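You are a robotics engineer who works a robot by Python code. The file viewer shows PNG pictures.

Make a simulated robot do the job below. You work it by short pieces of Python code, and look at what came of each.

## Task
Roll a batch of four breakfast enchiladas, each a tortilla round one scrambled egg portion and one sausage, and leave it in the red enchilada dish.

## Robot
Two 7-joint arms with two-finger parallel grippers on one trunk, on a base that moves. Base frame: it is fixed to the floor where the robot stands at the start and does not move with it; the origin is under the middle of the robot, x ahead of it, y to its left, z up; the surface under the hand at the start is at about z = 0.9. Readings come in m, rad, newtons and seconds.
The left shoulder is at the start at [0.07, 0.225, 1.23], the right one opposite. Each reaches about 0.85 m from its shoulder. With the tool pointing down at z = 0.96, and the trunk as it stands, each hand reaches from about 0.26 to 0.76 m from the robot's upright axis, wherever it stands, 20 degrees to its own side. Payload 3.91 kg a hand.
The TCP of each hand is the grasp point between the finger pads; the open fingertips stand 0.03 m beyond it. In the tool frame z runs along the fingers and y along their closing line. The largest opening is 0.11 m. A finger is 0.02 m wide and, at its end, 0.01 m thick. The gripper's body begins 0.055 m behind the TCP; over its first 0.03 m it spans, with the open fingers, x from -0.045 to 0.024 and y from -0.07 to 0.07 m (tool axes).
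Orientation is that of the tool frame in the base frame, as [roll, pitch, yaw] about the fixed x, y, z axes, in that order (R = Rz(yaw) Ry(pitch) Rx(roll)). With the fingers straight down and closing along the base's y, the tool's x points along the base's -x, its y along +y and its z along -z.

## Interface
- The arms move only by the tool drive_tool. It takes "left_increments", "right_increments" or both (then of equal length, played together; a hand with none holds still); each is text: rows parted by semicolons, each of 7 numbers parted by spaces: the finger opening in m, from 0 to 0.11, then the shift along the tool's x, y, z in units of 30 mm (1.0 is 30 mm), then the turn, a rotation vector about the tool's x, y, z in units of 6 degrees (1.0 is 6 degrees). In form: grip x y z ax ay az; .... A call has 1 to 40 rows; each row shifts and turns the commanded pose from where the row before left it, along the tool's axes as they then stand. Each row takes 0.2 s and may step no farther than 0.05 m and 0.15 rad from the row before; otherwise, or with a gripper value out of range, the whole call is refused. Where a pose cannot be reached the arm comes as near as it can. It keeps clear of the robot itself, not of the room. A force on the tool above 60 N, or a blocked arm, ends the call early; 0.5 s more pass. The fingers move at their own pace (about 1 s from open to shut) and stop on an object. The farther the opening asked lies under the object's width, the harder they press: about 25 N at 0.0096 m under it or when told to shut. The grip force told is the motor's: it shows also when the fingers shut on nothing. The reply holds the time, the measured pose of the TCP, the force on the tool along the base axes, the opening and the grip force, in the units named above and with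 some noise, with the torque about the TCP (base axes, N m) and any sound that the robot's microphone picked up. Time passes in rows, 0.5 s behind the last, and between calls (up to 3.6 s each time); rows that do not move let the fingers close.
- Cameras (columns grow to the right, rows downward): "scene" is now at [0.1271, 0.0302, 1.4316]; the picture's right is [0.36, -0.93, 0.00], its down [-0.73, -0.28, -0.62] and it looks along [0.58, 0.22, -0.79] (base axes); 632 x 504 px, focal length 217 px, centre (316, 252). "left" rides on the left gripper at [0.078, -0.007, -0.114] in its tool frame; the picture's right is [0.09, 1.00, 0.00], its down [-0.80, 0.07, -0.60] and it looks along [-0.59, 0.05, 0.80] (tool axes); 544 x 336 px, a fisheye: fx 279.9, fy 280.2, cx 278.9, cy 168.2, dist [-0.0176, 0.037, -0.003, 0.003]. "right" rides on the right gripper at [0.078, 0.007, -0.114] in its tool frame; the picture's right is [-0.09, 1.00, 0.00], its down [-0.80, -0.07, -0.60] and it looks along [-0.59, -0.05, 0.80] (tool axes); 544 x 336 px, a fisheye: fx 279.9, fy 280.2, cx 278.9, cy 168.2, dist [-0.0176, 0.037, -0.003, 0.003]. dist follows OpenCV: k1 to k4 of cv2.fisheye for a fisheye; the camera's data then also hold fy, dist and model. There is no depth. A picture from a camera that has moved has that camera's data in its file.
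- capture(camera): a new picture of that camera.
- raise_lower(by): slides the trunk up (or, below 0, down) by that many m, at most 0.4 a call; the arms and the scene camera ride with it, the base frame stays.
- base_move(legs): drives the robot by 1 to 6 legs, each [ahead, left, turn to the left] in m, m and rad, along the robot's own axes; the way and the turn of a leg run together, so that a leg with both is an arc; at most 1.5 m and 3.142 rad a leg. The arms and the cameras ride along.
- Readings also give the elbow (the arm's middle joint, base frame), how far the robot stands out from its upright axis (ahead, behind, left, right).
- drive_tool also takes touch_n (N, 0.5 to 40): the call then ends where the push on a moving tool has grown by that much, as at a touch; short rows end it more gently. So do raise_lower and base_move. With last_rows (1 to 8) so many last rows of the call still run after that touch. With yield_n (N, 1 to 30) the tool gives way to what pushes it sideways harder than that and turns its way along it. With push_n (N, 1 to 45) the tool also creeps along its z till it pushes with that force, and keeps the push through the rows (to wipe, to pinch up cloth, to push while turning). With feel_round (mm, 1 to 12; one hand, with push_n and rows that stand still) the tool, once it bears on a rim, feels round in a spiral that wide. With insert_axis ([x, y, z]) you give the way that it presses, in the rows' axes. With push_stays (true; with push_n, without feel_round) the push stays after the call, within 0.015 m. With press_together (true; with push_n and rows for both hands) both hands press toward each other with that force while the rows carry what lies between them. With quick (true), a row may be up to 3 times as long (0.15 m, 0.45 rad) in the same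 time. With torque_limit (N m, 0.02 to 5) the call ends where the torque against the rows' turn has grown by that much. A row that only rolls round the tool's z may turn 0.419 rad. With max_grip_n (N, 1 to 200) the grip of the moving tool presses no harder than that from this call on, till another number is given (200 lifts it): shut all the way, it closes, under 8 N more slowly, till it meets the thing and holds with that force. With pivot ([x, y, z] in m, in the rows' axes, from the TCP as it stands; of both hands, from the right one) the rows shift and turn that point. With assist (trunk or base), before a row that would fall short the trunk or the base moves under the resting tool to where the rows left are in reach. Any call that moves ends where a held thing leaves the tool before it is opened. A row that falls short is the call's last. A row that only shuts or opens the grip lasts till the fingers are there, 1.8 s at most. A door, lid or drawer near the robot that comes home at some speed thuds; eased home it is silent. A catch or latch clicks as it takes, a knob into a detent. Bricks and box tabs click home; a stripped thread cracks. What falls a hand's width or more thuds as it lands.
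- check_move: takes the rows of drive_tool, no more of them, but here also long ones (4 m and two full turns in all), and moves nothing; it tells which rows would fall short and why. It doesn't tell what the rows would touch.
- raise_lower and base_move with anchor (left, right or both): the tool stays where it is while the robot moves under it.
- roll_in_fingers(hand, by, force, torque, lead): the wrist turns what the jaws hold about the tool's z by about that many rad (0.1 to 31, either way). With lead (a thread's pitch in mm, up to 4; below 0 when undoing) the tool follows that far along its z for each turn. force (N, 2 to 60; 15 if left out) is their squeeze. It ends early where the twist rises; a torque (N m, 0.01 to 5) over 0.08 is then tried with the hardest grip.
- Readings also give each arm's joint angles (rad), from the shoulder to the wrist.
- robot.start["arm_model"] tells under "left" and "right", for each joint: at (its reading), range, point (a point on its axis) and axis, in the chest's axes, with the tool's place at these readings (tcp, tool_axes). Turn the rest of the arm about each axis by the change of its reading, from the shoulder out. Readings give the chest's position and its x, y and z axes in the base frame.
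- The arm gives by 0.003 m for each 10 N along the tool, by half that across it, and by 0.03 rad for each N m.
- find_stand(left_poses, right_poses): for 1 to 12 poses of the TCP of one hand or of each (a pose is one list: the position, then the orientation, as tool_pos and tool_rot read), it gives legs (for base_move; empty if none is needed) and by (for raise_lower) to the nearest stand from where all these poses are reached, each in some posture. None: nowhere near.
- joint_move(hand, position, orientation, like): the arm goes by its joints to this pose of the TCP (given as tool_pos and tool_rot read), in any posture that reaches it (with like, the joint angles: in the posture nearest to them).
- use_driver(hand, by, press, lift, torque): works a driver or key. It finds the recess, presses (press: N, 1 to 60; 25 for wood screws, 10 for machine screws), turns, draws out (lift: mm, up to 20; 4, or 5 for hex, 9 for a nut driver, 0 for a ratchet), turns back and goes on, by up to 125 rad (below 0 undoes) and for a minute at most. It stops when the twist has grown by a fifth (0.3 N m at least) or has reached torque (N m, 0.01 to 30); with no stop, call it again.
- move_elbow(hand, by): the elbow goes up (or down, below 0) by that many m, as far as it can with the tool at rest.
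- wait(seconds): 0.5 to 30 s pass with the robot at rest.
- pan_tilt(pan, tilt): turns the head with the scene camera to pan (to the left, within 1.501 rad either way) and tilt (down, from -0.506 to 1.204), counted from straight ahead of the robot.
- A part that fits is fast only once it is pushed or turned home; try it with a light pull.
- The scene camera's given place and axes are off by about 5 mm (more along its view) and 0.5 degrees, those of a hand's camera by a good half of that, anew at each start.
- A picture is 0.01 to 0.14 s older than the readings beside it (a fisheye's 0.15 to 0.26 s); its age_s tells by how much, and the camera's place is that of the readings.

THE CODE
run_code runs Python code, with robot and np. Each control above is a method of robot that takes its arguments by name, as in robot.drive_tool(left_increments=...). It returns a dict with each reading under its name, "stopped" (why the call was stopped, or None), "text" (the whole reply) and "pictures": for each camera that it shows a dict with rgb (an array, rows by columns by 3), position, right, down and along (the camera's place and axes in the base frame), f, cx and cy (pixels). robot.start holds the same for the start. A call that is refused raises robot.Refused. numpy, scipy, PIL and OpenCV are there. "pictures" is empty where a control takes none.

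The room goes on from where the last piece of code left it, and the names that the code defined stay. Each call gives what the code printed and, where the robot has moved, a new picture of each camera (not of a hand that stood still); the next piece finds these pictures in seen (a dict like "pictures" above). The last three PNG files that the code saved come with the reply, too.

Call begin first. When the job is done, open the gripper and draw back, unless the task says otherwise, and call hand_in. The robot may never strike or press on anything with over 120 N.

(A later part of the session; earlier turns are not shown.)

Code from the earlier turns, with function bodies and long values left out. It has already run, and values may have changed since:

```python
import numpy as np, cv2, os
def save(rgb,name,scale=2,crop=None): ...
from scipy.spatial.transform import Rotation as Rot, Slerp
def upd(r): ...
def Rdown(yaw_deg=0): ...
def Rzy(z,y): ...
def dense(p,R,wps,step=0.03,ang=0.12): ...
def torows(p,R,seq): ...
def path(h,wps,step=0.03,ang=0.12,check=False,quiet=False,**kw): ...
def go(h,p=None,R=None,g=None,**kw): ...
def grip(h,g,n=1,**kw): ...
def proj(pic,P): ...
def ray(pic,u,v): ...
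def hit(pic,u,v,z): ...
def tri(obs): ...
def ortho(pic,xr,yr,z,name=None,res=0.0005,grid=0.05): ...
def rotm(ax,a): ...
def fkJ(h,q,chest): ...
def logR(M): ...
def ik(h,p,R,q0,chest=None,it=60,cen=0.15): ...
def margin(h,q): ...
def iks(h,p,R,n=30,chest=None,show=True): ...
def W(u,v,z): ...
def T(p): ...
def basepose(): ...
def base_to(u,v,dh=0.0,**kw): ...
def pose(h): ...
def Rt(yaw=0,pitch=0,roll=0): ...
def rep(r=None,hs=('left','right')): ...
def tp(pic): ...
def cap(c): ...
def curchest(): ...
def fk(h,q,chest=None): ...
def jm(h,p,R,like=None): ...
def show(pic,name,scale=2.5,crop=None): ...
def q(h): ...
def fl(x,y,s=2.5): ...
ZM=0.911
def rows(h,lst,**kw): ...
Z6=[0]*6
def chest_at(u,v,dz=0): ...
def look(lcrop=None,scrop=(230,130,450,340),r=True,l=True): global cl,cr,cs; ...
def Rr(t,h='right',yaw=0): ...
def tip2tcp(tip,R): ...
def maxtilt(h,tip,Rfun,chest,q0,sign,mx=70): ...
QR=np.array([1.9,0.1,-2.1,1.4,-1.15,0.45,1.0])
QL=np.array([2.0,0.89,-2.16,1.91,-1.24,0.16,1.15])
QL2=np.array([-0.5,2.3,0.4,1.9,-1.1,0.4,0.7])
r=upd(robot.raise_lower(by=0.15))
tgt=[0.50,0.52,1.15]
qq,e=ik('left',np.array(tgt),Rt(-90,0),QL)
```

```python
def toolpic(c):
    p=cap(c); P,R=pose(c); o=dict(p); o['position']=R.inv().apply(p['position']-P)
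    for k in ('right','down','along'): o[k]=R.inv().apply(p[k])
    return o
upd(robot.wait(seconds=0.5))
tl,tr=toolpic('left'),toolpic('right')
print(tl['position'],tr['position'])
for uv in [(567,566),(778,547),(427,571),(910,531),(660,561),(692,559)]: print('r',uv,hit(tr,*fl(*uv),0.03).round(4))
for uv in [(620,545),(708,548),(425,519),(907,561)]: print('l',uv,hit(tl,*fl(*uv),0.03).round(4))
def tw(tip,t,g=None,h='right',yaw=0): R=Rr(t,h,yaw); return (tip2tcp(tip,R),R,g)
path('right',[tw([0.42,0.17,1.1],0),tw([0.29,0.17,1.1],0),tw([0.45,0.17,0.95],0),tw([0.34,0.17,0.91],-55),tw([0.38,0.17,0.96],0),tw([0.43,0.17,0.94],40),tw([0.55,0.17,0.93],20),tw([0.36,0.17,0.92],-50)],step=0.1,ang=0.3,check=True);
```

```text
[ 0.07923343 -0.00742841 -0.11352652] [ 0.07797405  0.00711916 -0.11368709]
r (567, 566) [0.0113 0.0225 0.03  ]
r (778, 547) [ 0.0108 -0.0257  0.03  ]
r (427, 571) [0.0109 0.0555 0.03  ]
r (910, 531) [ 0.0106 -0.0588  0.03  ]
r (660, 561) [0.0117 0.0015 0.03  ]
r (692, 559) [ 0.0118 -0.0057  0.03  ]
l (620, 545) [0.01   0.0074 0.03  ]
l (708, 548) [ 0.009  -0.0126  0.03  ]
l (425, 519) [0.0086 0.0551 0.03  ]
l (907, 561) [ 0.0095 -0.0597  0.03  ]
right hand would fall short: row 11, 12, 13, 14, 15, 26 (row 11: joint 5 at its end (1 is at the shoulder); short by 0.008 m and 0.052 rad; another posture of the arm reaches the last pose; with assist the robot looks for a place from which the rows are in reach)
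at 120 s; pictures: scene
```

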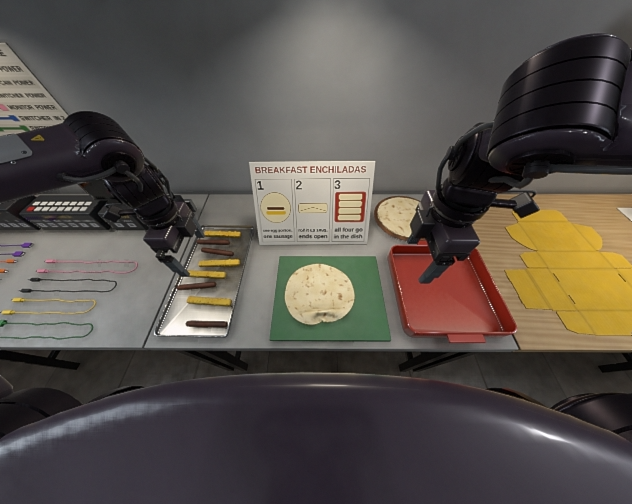

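```python
CAMOFF={'left':np.array([0,0.0024,0]),'right':np.array([-0.001,0.0018,0])}
def cap(c):
    r=robot.capture(camera=c); p=tp(r['pictures'][c]); upd(r)
    if c in CAMOFF: p['position']=p['position']+pose(c)[1].apply(CAMOFF[c])
    return p
for bu,bv in ((0.056,0.2),(0.0,0.2),(0.056,0.28),(0.056,0.12),(-0.05,0.2)):
    qq=QR.copy(); print(bu,bv)
    for tip,t in (([0.38,0.17,0.96],0),([0.34,0.17,0.91],-20),([0.34,0.17,0.91],-35),([0.34,0.17,0.91],-50),([0.38,0.17,0.96],0),([0.43,0.17,0.94],35)):
        R=Rr(t); ch=chest_at(bu,bv,0.15); qq,e=ik('right',tip2tcp(tip,R),R,qq,ch); print('  ',t,qq.round(2),round(e,3),fk('right',qq,ch)[2][3].round(2))
```

```text
0.056 0.2
   0 [ 1.61  0.24 -2.07  1.98 -1.1  -0.15  1.69] 0.0 [ 0.42 -0.08  1.39]
   -20 [ 1.38  0.06 -2.19  2.05 -1.25 -0.77  2.04] 0.0 [ 0.42 -0.03  1.31]
   -35 [ 1.4  -0.36 -2.43  2.   -1.47 -0.86  2.63] 0.0 [0.4  0.09 1.32]
   -50 [ 1.44 -0.4  -2.57  2.07 -1.47 -1.    3.  ] 0.079 [0.39 0.1  1.33]
   0 [ 1.61  0.24 -2.07  1.98 -1.1  -0.15  1.69] 0.0 [ 0.42 -0.08  1.39]
   35 [ 1.54 -0.02 -2.28  1.17 -1.13  0.81  1.16] 0.0 [ 0.42 -0.    1.36]
0.0 0.2
   0 [ 1.61  0.25 -2.06  1.81 -1.1  -0.07  1.53] 0.0 [ 0.36 -0.08  1.39]
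   -20 [ 1.34  0.22 -2.07  1.95 -1.2  -0.75  1.73] 0.0 [ 0.36 -0.07  1.3 ]
   -35 [ 1.28  0.04 -2.19  1.93 -1.4  -1.05  2.1 ] 0.0 [ 0.35 -0.02  1.28]
   -50 [ 0.98  0.31 -2.1   1.94 -0.81 -1.65  1.31] 0.0 [ 0.31 -0.1   1.21]
   0 [ 1.61  0.25 -2.06  1.81 -1.1  -0.07  1.53] 0.0 [ 0.36 -0.08  1.39]
   35 [ 1.53 -0.21 -2.54  0.86 -1.03  1.11  1.1 ] 0.0 [0.36 0.05 1.36]
0.056 0.28
   0 [ 1.59  0.55 -2.08  2.11 -1.13 -0.24  1.51] 0.0 [ 0.39 -0.09  1.38]
   -20 [ 1.08  0.62 -1.94  2.2  -1.24 -1.05  1.53] 0.0 [ 0.35 -0.1   1.25]
   -35 [ 1.06  0.59 -2.15  2.21 -0.9  -1.45  1.36] 0.0 [ 0.35 -0.1   1.25]
   -50 [ 1.    0.42 -2.29  2.1  -0.95 -1.78  1.59] 0.0 [ 0.35 -0.06  1.22]
   0 [ 1.59  0.55 -2.08  2.11 -1.13 -0.24  1.51] 0.0 [ 0.39 -0.09  1.38]
   35 [ 1.57  0.18 -2.3   1.31 -1.16  0.73  1.05] 0.0 [0.42 0.01 1.37]
0.056 0.12
   0 [ 1.59 -0.02 -2.02  1.77 -1.12 -0.07  1.77] 0.0 [ 0.42 -0.08  1.38]
   -20 [ 1.34 -0.18 -2.11  1.83 -1.32 -0.65  2.08] 0.0 [ 0.41 -0.03  1.31]
   -35 [ 1.32 -0.4  -2.28  1.79 -1.47 -0.81  2.42] 0.007 [0.38 0.02 1.3 ]
   -50 [ 1.36 -0.4  -2.53  1.96 -1.47 -1.11  3.  ] 0.114 [0.39 0.02 1.31]
   0 [ 1.59 -0.02 -2.02  1.77 -1.12 -0.07  1.77] 0.0 [ 0.42 -0.08  1.38]
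   35 [ 1.51 -0.28 -2.35  0.95 -1.07  0.96  1.26] 0.0 [ 0.41 -0.01  1.35]
-0.05 0.2
   0 [ 1.6   0.23 -2.04  1.63 -1.11  0.01  1.4 ] 0.0 [ 0.32 -0.08  1.38]
   -20 [ 1.29  0.3  -1.96  1.84 -1.16 -0.72  1.5 ] 0.0 [ 0.3  -0.1   1.29]
   -35 [ 0.81  0.52 -1.64  1.93 -0.78 -1.34  0.83] 0.0 [ 0.21 -0.16  1.19]
   -50 [ 1.11  0.3  -2.14  1.89 -0.69 -1.49  1.23] 0.0 [ 0.28 -0.1   1.24]
   0 [ 1.6   0.23 -2.04  1.63 -1.11  0.01  1.4 ] 0.0 [ 0.32 -0.08  1.38]
   35 [ 1.36 -0.35 -2.57  0.39 -1.47  1.25  0.61] 0.048 [0.29 0.09 1.31]
at 120 s; pictures: none, as the robot has not moved
```

```python
base_to(0.035,0.28)
go('right',[0.42,0.18,1.04],Rr(0),0.04)
print(q('right'))
path('right',[tw([0.42,0.17,1.1],0),tw([0.29,0.17,1.1],0),tw([0.45,0.17,0.95],0),tw([0.34,0.17,0.91],-50),tw([0.38,0.17,0.96],0),tw([0.43,0.17,0.94],40),tw([0.55,0.17,0.93],20),tw([0.36,0.17,0.92],-50)],step=0.1,ang=0.3,check=True);
a=cap('right'); ortho(a,(0.30,0.66),(0.02,0.36),ZM+0.002,'b.png',res=0.0004);
```

```text
base [0.0392 0.2801 0.004 ] None
right p [0.4204 0.1775 1.0395] z [ 0.  0. -1.] y [-1.  0. -0.] F [-1.4 -0.6 -0.3] w 0.0505 gf 0.2 t 124.5
[ 1.941  0.438 -2.258  2.07  -0.958  0.056  1.539]
right hand would fall short: row 3 (row 3: joint 4, 5 at its end (1 is at the shoulder); short by 0.017 m and 0.0 rad; another posture of the arm reaches the last pose; with assist the robot looks for a place from which the rows are in reach)
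at 125 s; pictures: scene, right, left, b.png
```

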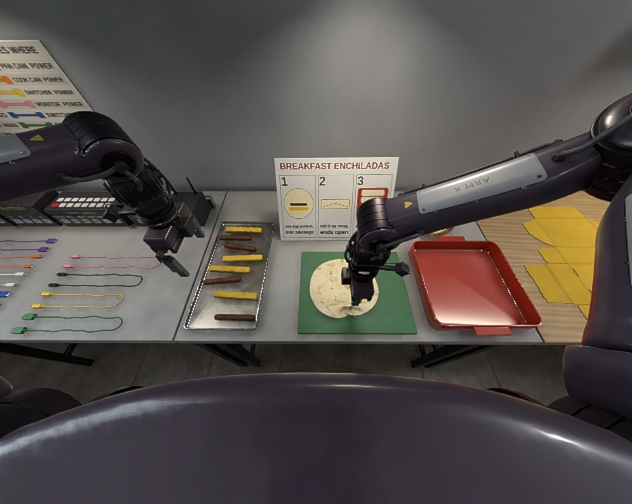

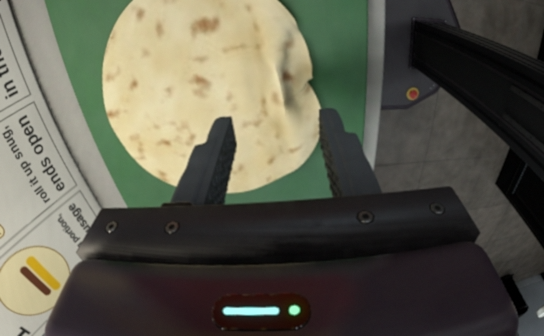

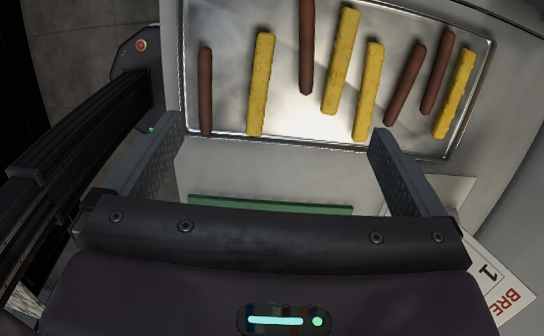

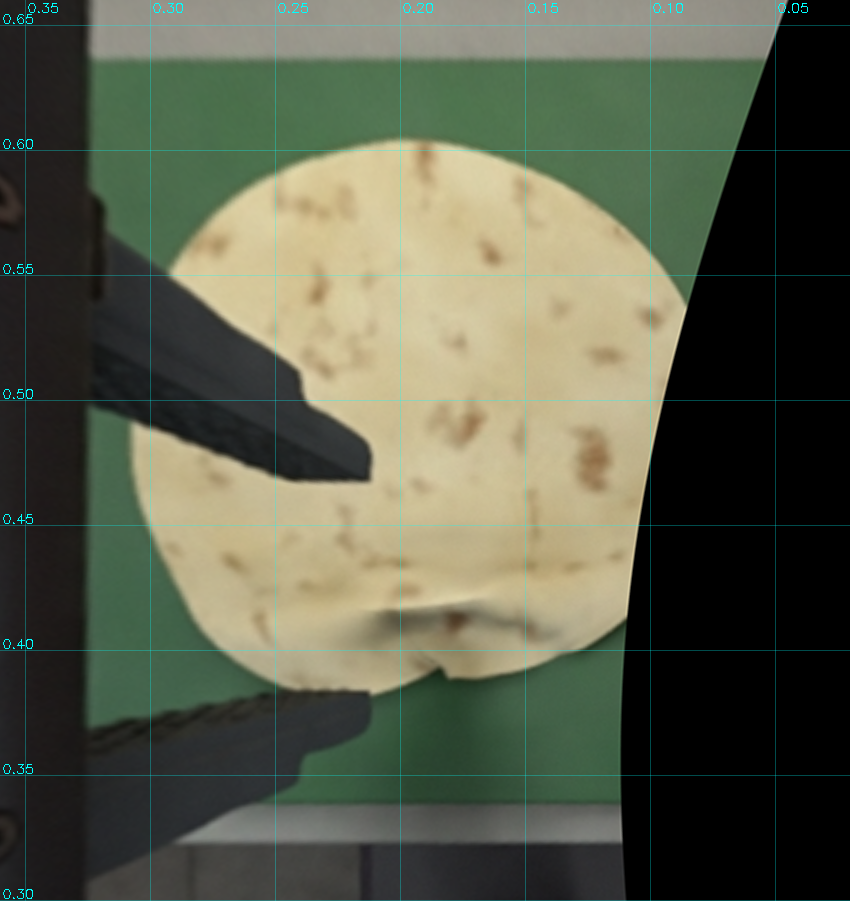

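```python
go('left',[0.45,0.43,1.0],Rt(-90,35),0.11)
go('right',[0.418,0.187,0.965],Rr(0),0.038,max_grip_n=12)
grip('right',0.038)
r=go('right',[0.418,0.187,0.938],Rr(0),0.038,step=0.002,touch_n=2.0)
cr=cap('right'); show(cr,'a.png',4,(140,100,400,300))
r=rows('right',[[0.038]+Z6]*3+[[g]+Z6 for g in (0.032,0.026,0.020,0.014,0.008,0.008)],push_n=2.5)
r=rows('right',[[0.0]+Z6]*2,max_grip_n=8)
cr=cap('right'); show(cr,'b.png',4,(140,100,400,300))
cl=cap('left'); show(cl,'c.png',4,(140,100,400,300))
```

```text
left p [0.4494 0.4313 0.9991] z [ 0.   -0.57 -0.82] y [1. 0. 0.] F [0.3 0.3 0.9] w 0.11 gf 0.1 t 127.5
right p [0.4179 0.1873 0.9636] z [-0. -0. -1.] y [-1.  0.  0.] F [ 0.1 -0.1 -0.1] w 0.038 gf 0.1 t 128.5
right p [0.4179 0.1876 0.9638] z [-0. -0. -1.] y [-1.  0.  0.] F [ 0.3 -0.1 -0.1] w 0.038 gf 0.1 t 128.7
STOPPED stopped in row 12 (right hand): the force on the tool changed by as much as was asked; the commanded pose now lies on the row's line, as far along as the tool got
right p [0.4186 0.1883 0.9458] z [-0. -0. -1.] y [-1.  0.  0.] F [-0.8 -0.7  0.8] w 0.038 gf 0.1 t 131.6
right p [0.4188 0.1884 0.9456] z [-0. -0. -1.] y [-1.  0.  0.] F [ 0.1 -0.   1.8] w 0.0077 gf 0.0 t 135.8
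right p [0.4186 0.1884 0.9456] z [-0. -0. -1.] y [-1.  0.  0.] F [-0.7  0.3  1.4] w 0.0033 gf 11.1 t 136.7
at 137 s; pictures: scene, right, left, a.png, b.png, c.png
```

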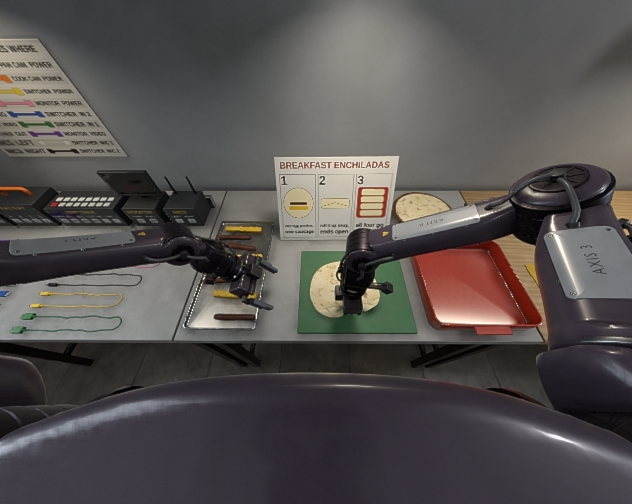

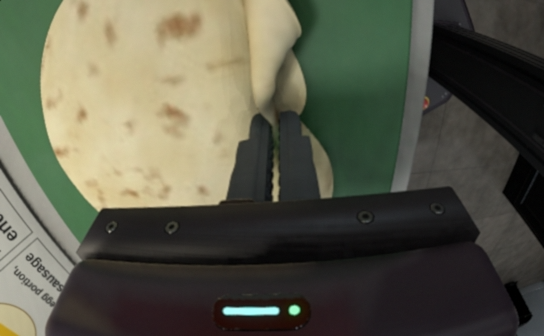

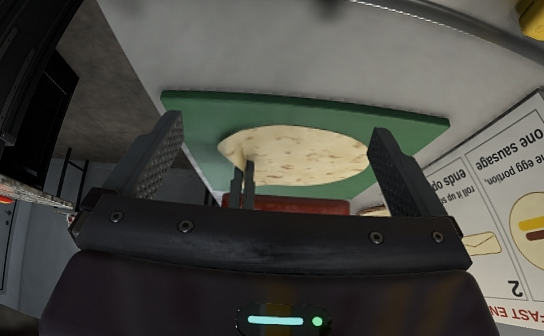

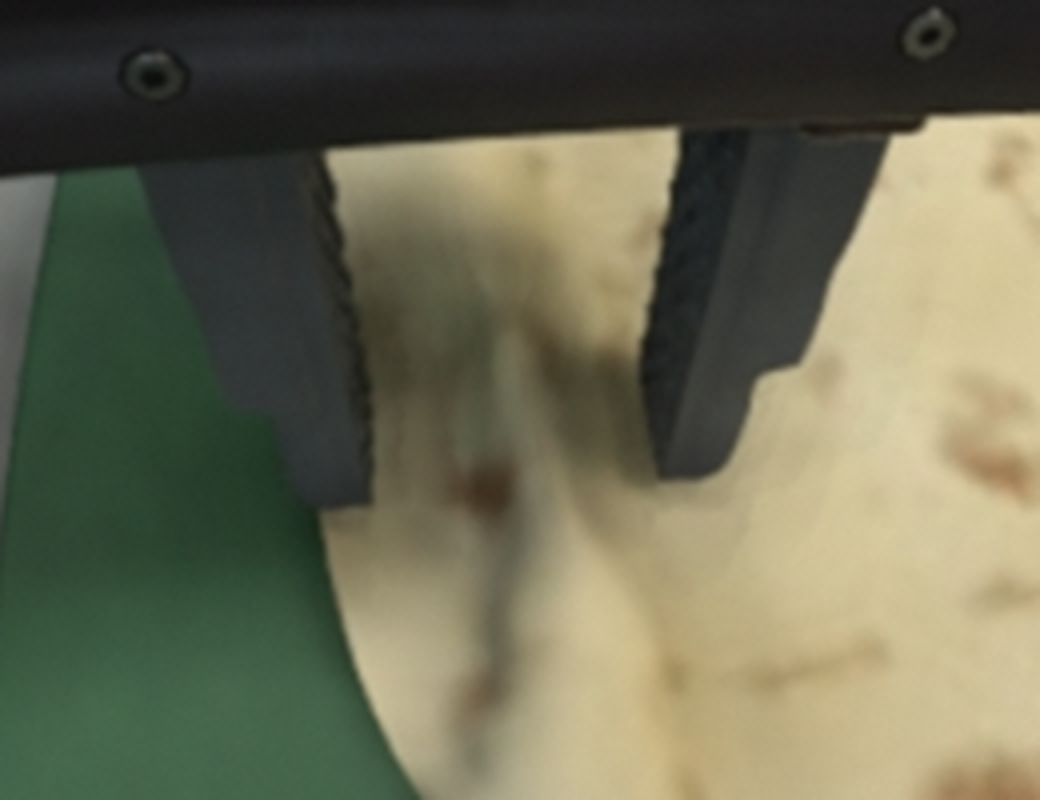

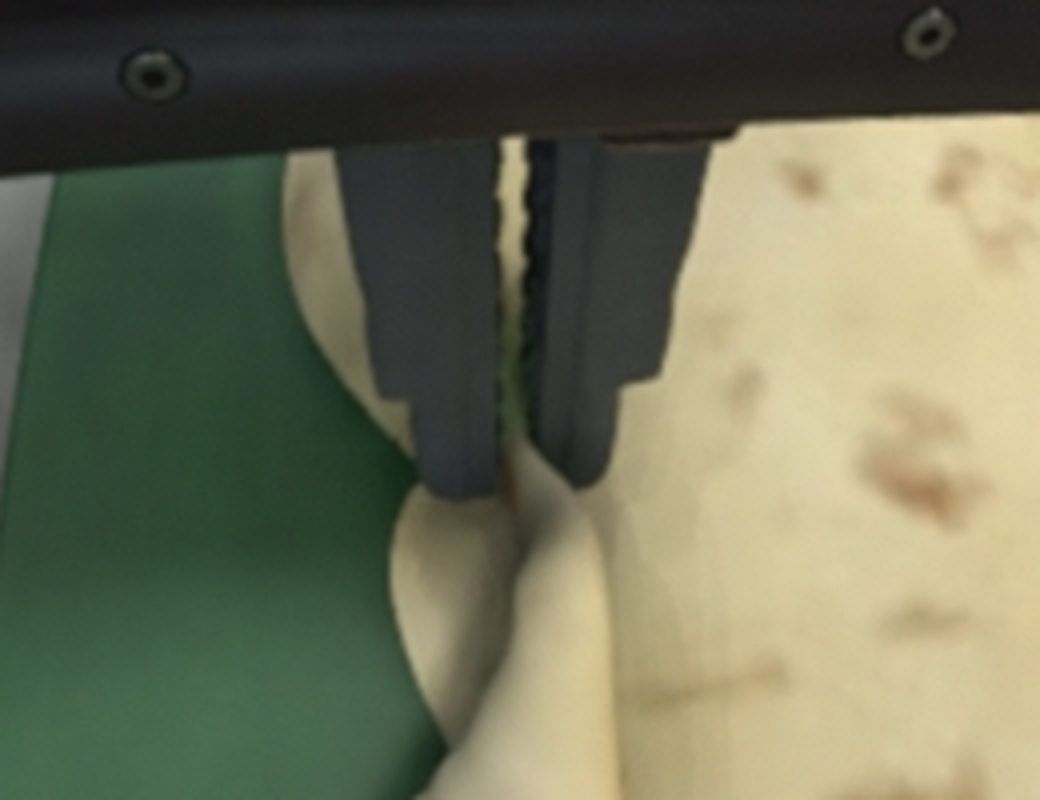

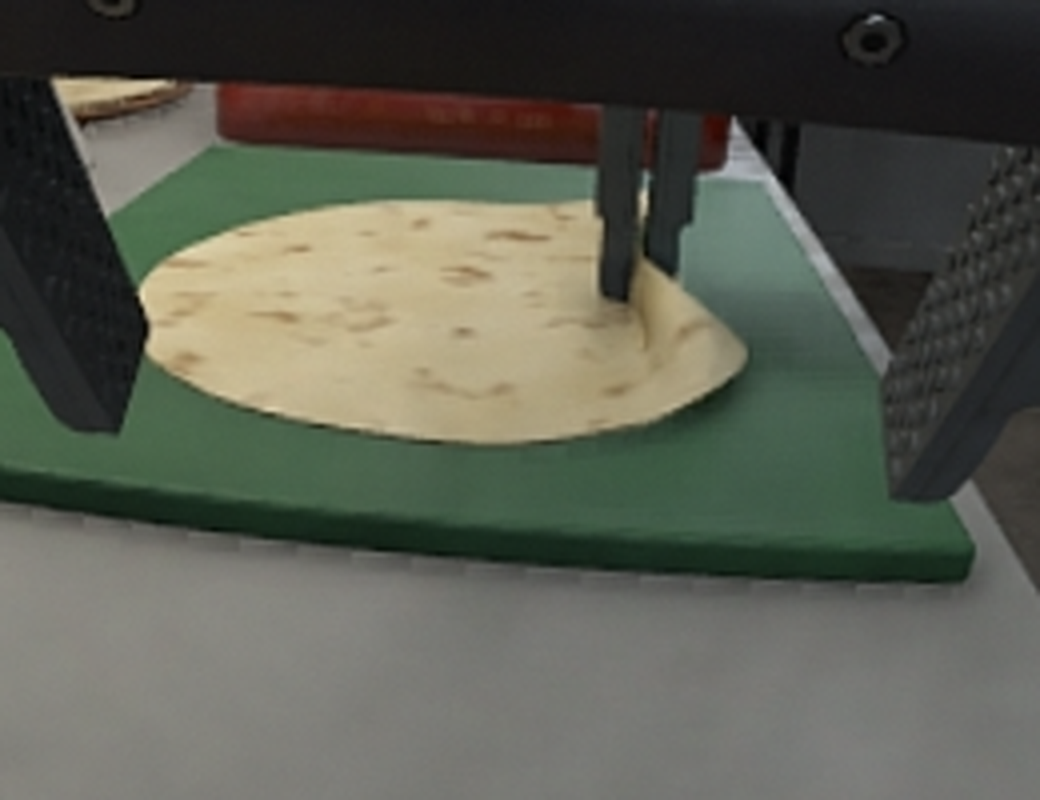

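```python
go('left',[0.42,0.46,1.02],Rt(-90,45),0.11)
path('right',[tw([0.42,0.18,0.98],0),tw([0.42,0.17,1.06],5),tw([0.38,0.165,1.125],15),tw([0.32,0.165,1.125],20)],step=0.015)
look(scrop=(250,180,470,380))
```

```text
left p [0.4204 0.4597 1.0199] z [-0.   -0.71 -0.71] y [ 1.   -0.01  0.  ] F [-0.1 -0.2 -0.3] w 0.11 gf 0.1 t 137.8
right p [0.3288 0.1653 1.1521] z [-0.34 -0.   -0.94] y [-0.94  0.    0.34] F [-0.3  0.6 -1.4] w 0.0039 gf 7.8 t 142.6
at 145 s; pictures: scene, right, left, a.png, b.png, c.png
```

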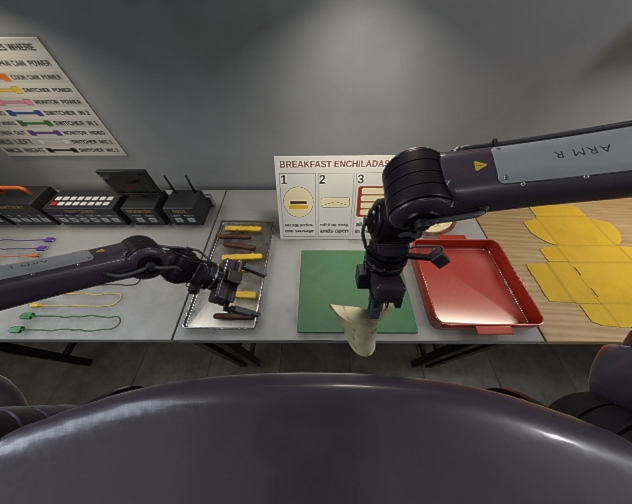

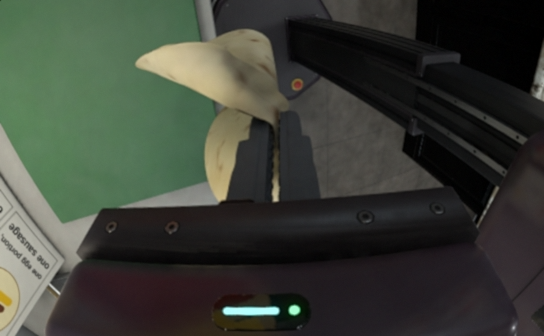

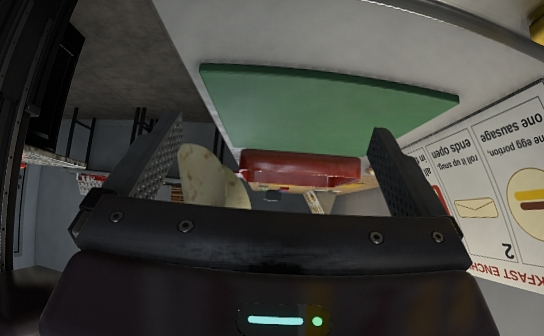

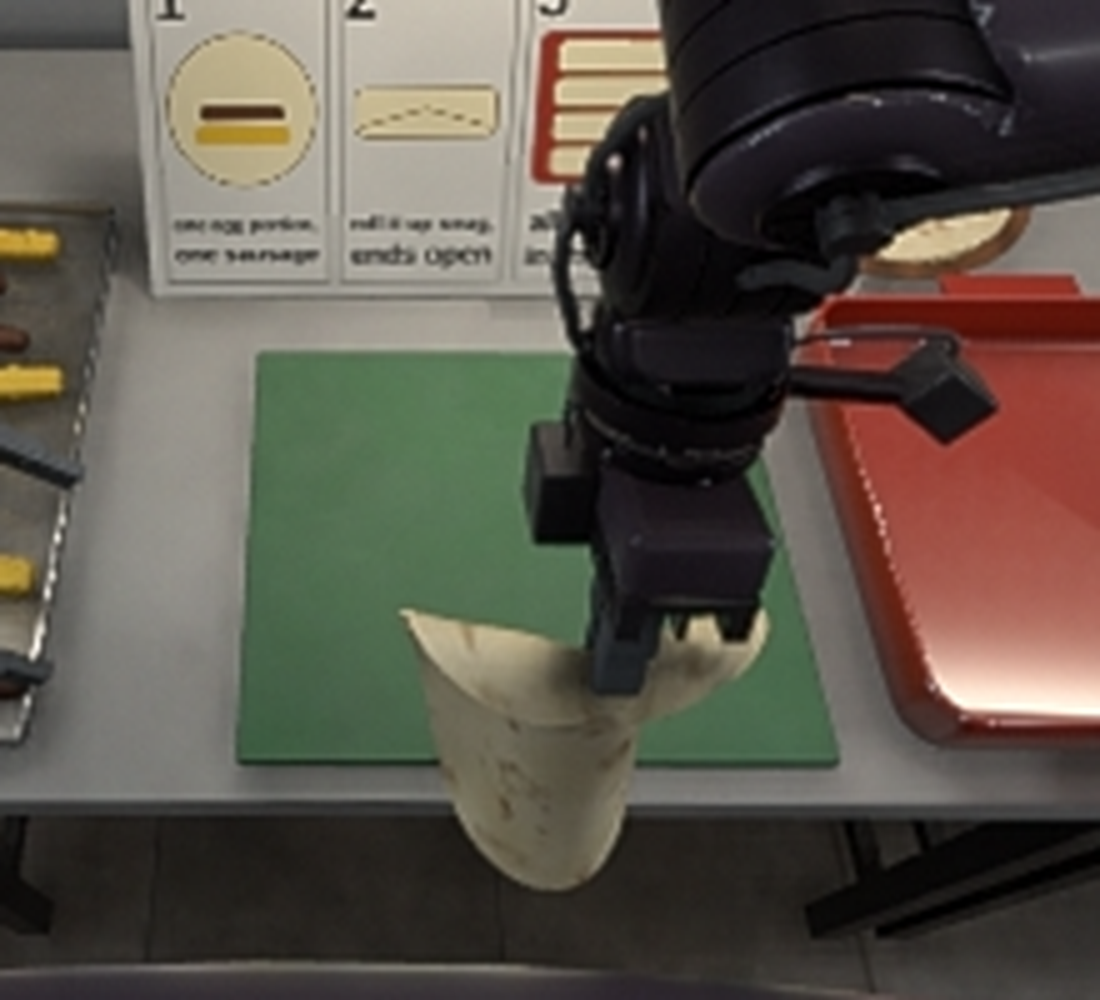

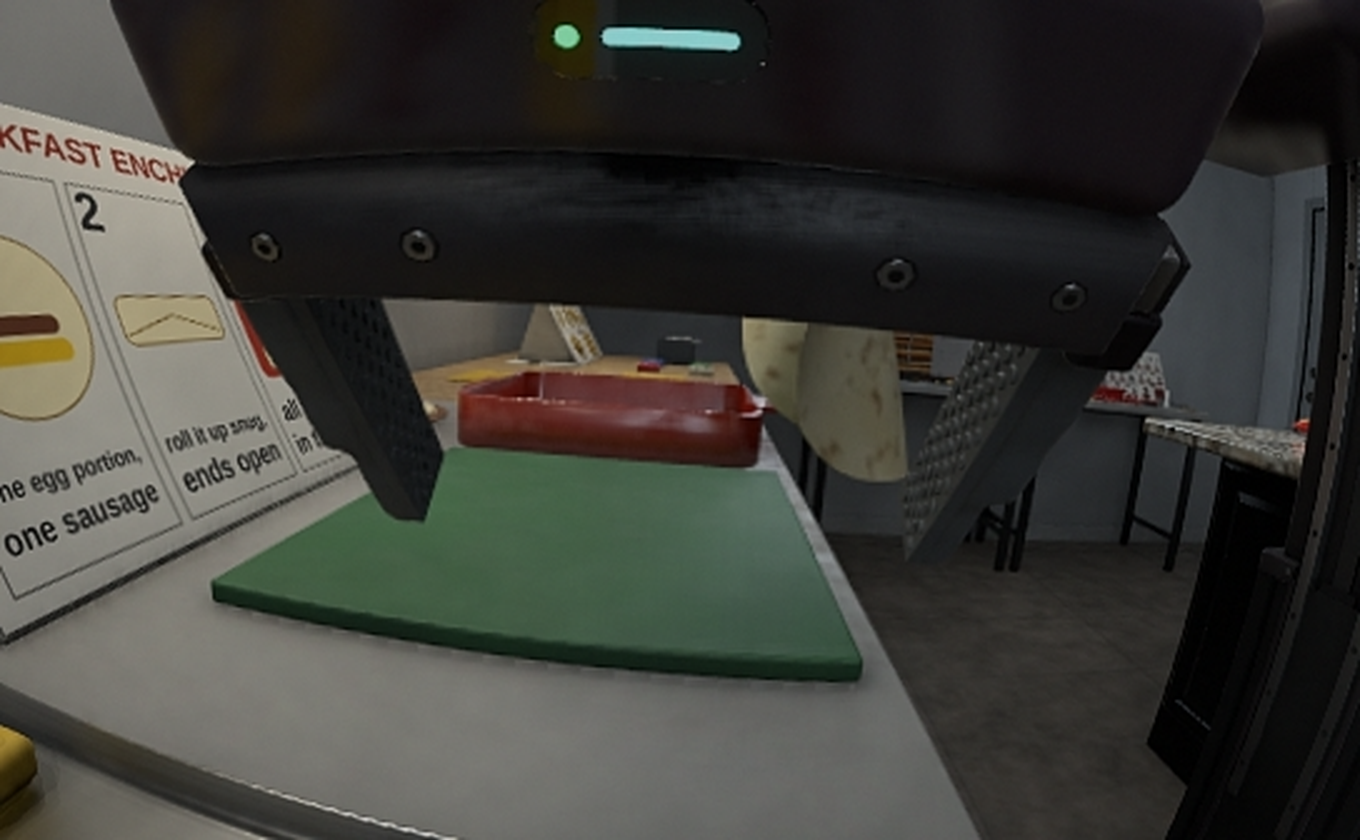

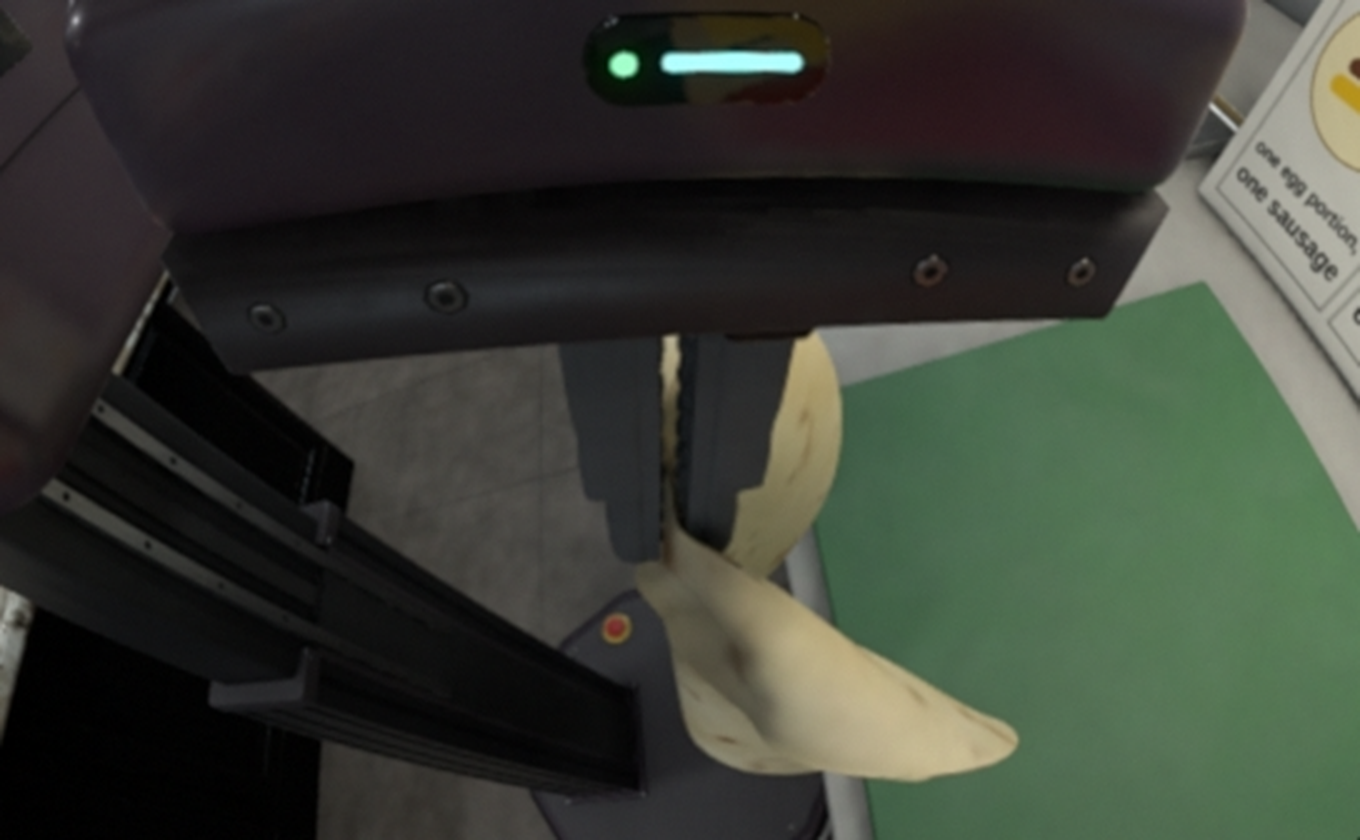

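```python
path('right',[tw([0.37,0.165,1.125],0),tw([0.39,0.165,1.125],-20)],step=0.015,ang=0.07)
look(scrop=(250,180,470,380))
```

```text
right p [0.3812 0.163  1.1516] z [ 0.34 -0.   -0.94] y [-0.94 -0.01 -0.34] F [0.2 0.3 0.3] w 0.0039 gf 7.6 t 151.5
at 154 s; pictures: scene, right, a.png, b.png, c.png
```

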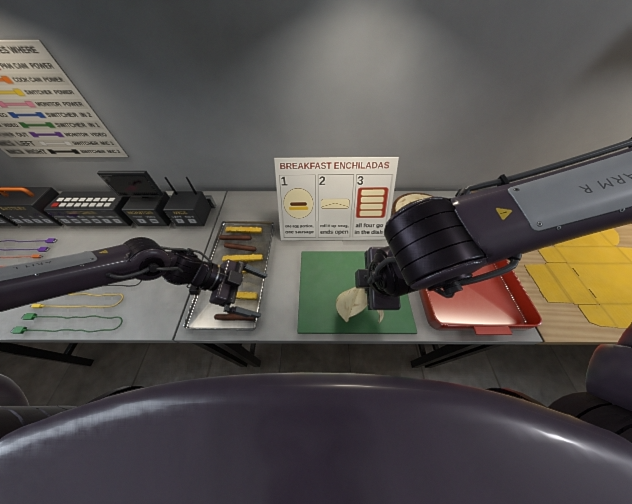

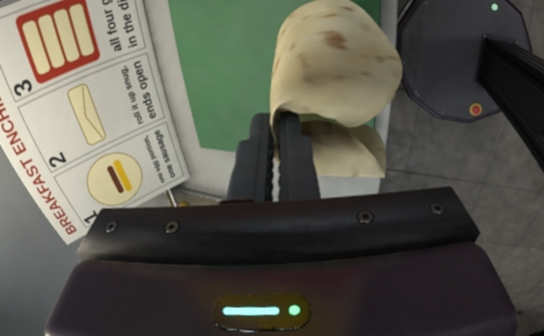

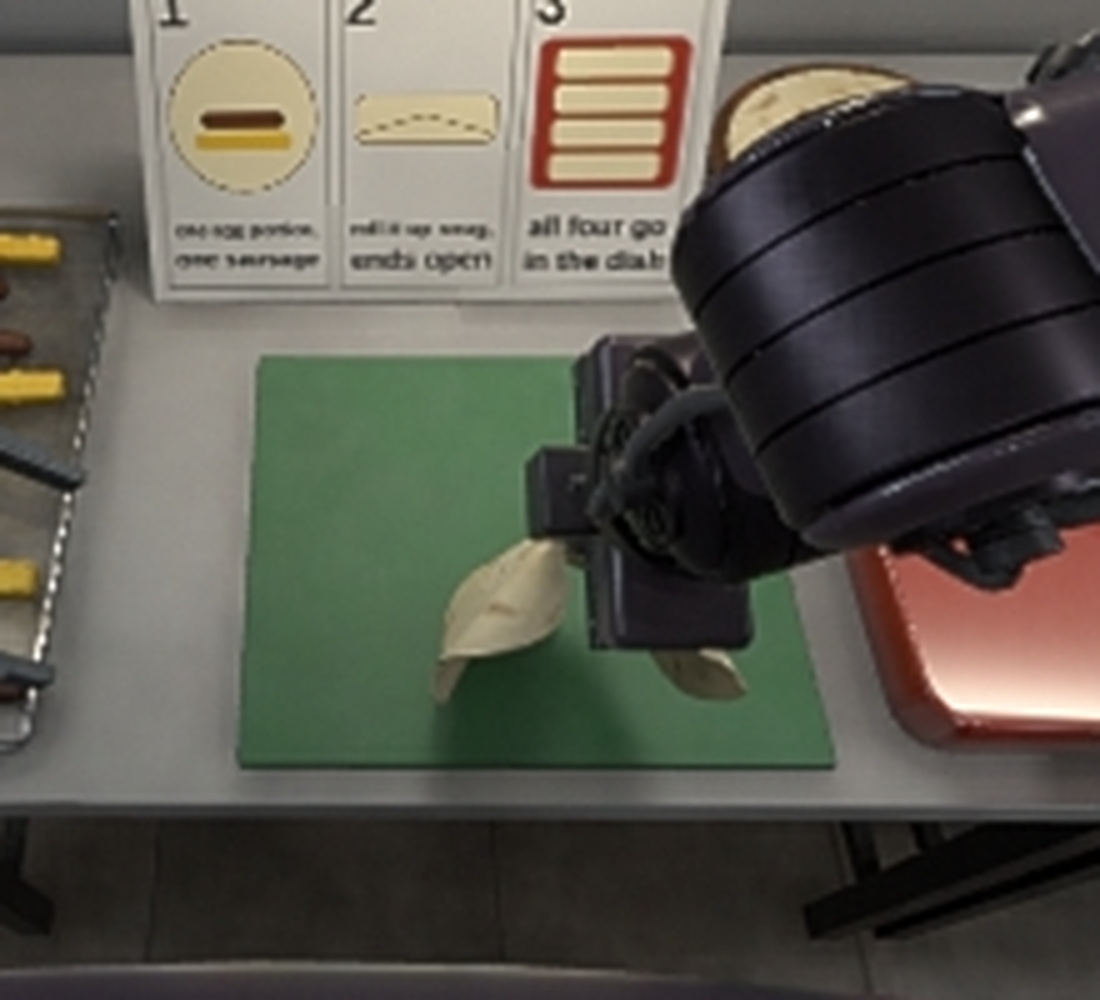

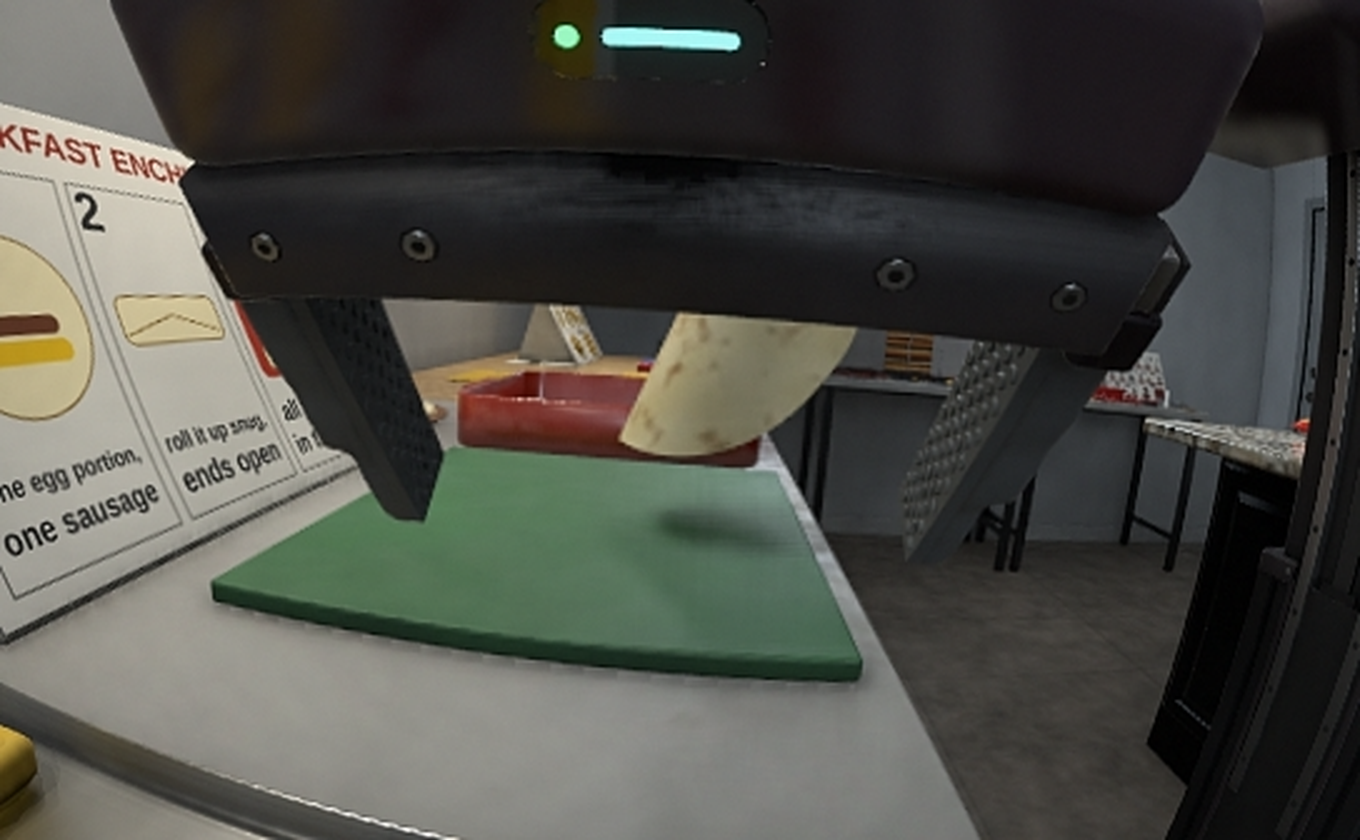

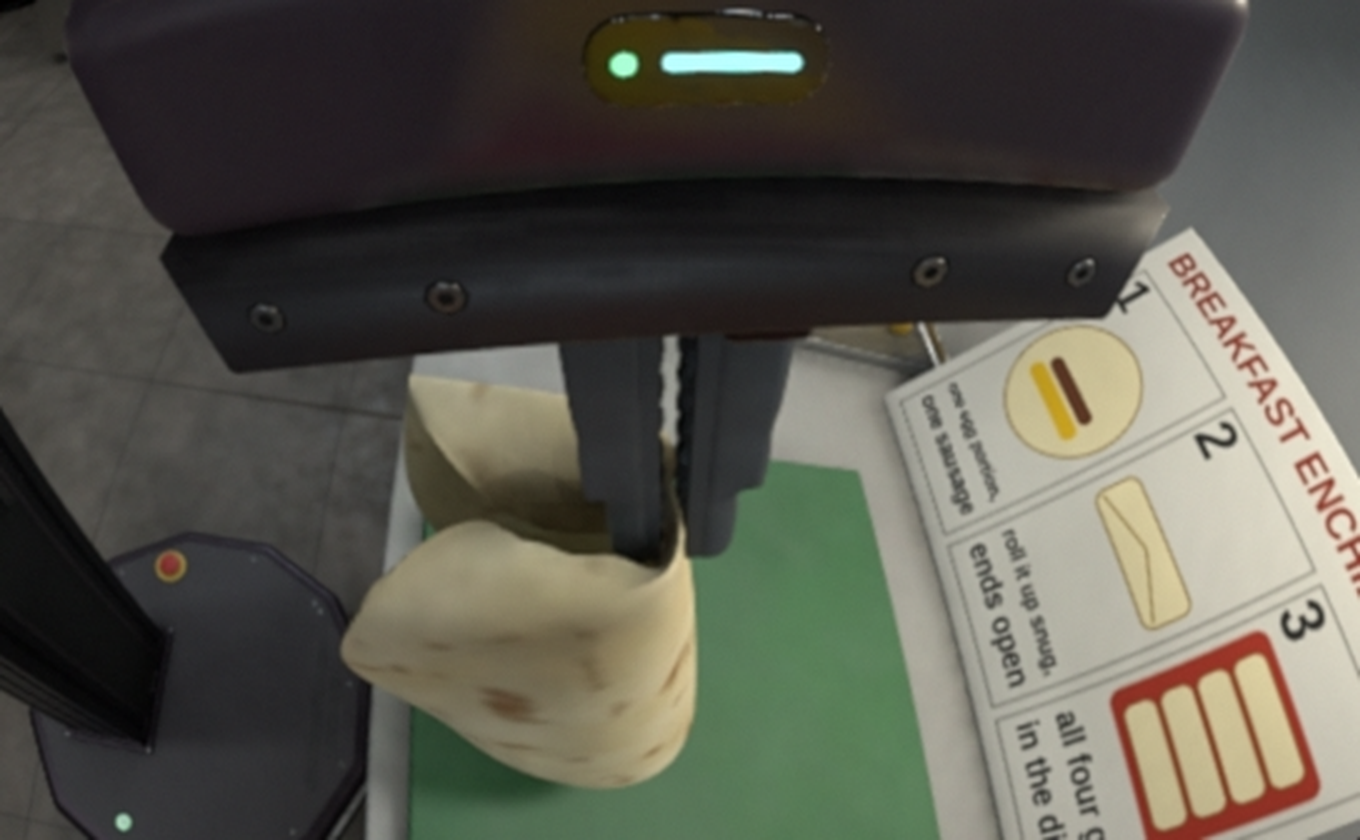

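```python
def onv(pic,x,y,v,s=2.5):
    d=ray(pic,*fl(x,y,s)); return (pic['position']+d*(v-pic['position'][1])/d[1]).round(4)
print(onv(cl,620,441,0.165))
path('right',[tw([0.35,0.165,1.12],-5),tw([0.315,0.165,1.105],-3)],step=0.015,ang=0.07)
look(scrop=(250,180,470,380))
```

```text
[0.4623 0.165  0.9638]
right p [0.3233 0.1671 1.1413] z [ 0.06  0.   -1.  ] y [-1.    0.01 -0.06] F [ 0.9 -0.2 -0.5] w 0.0039 gf 6.9 t 159.8
at 162 s; pictures: scene, right, a.png, b.png, c.png
```

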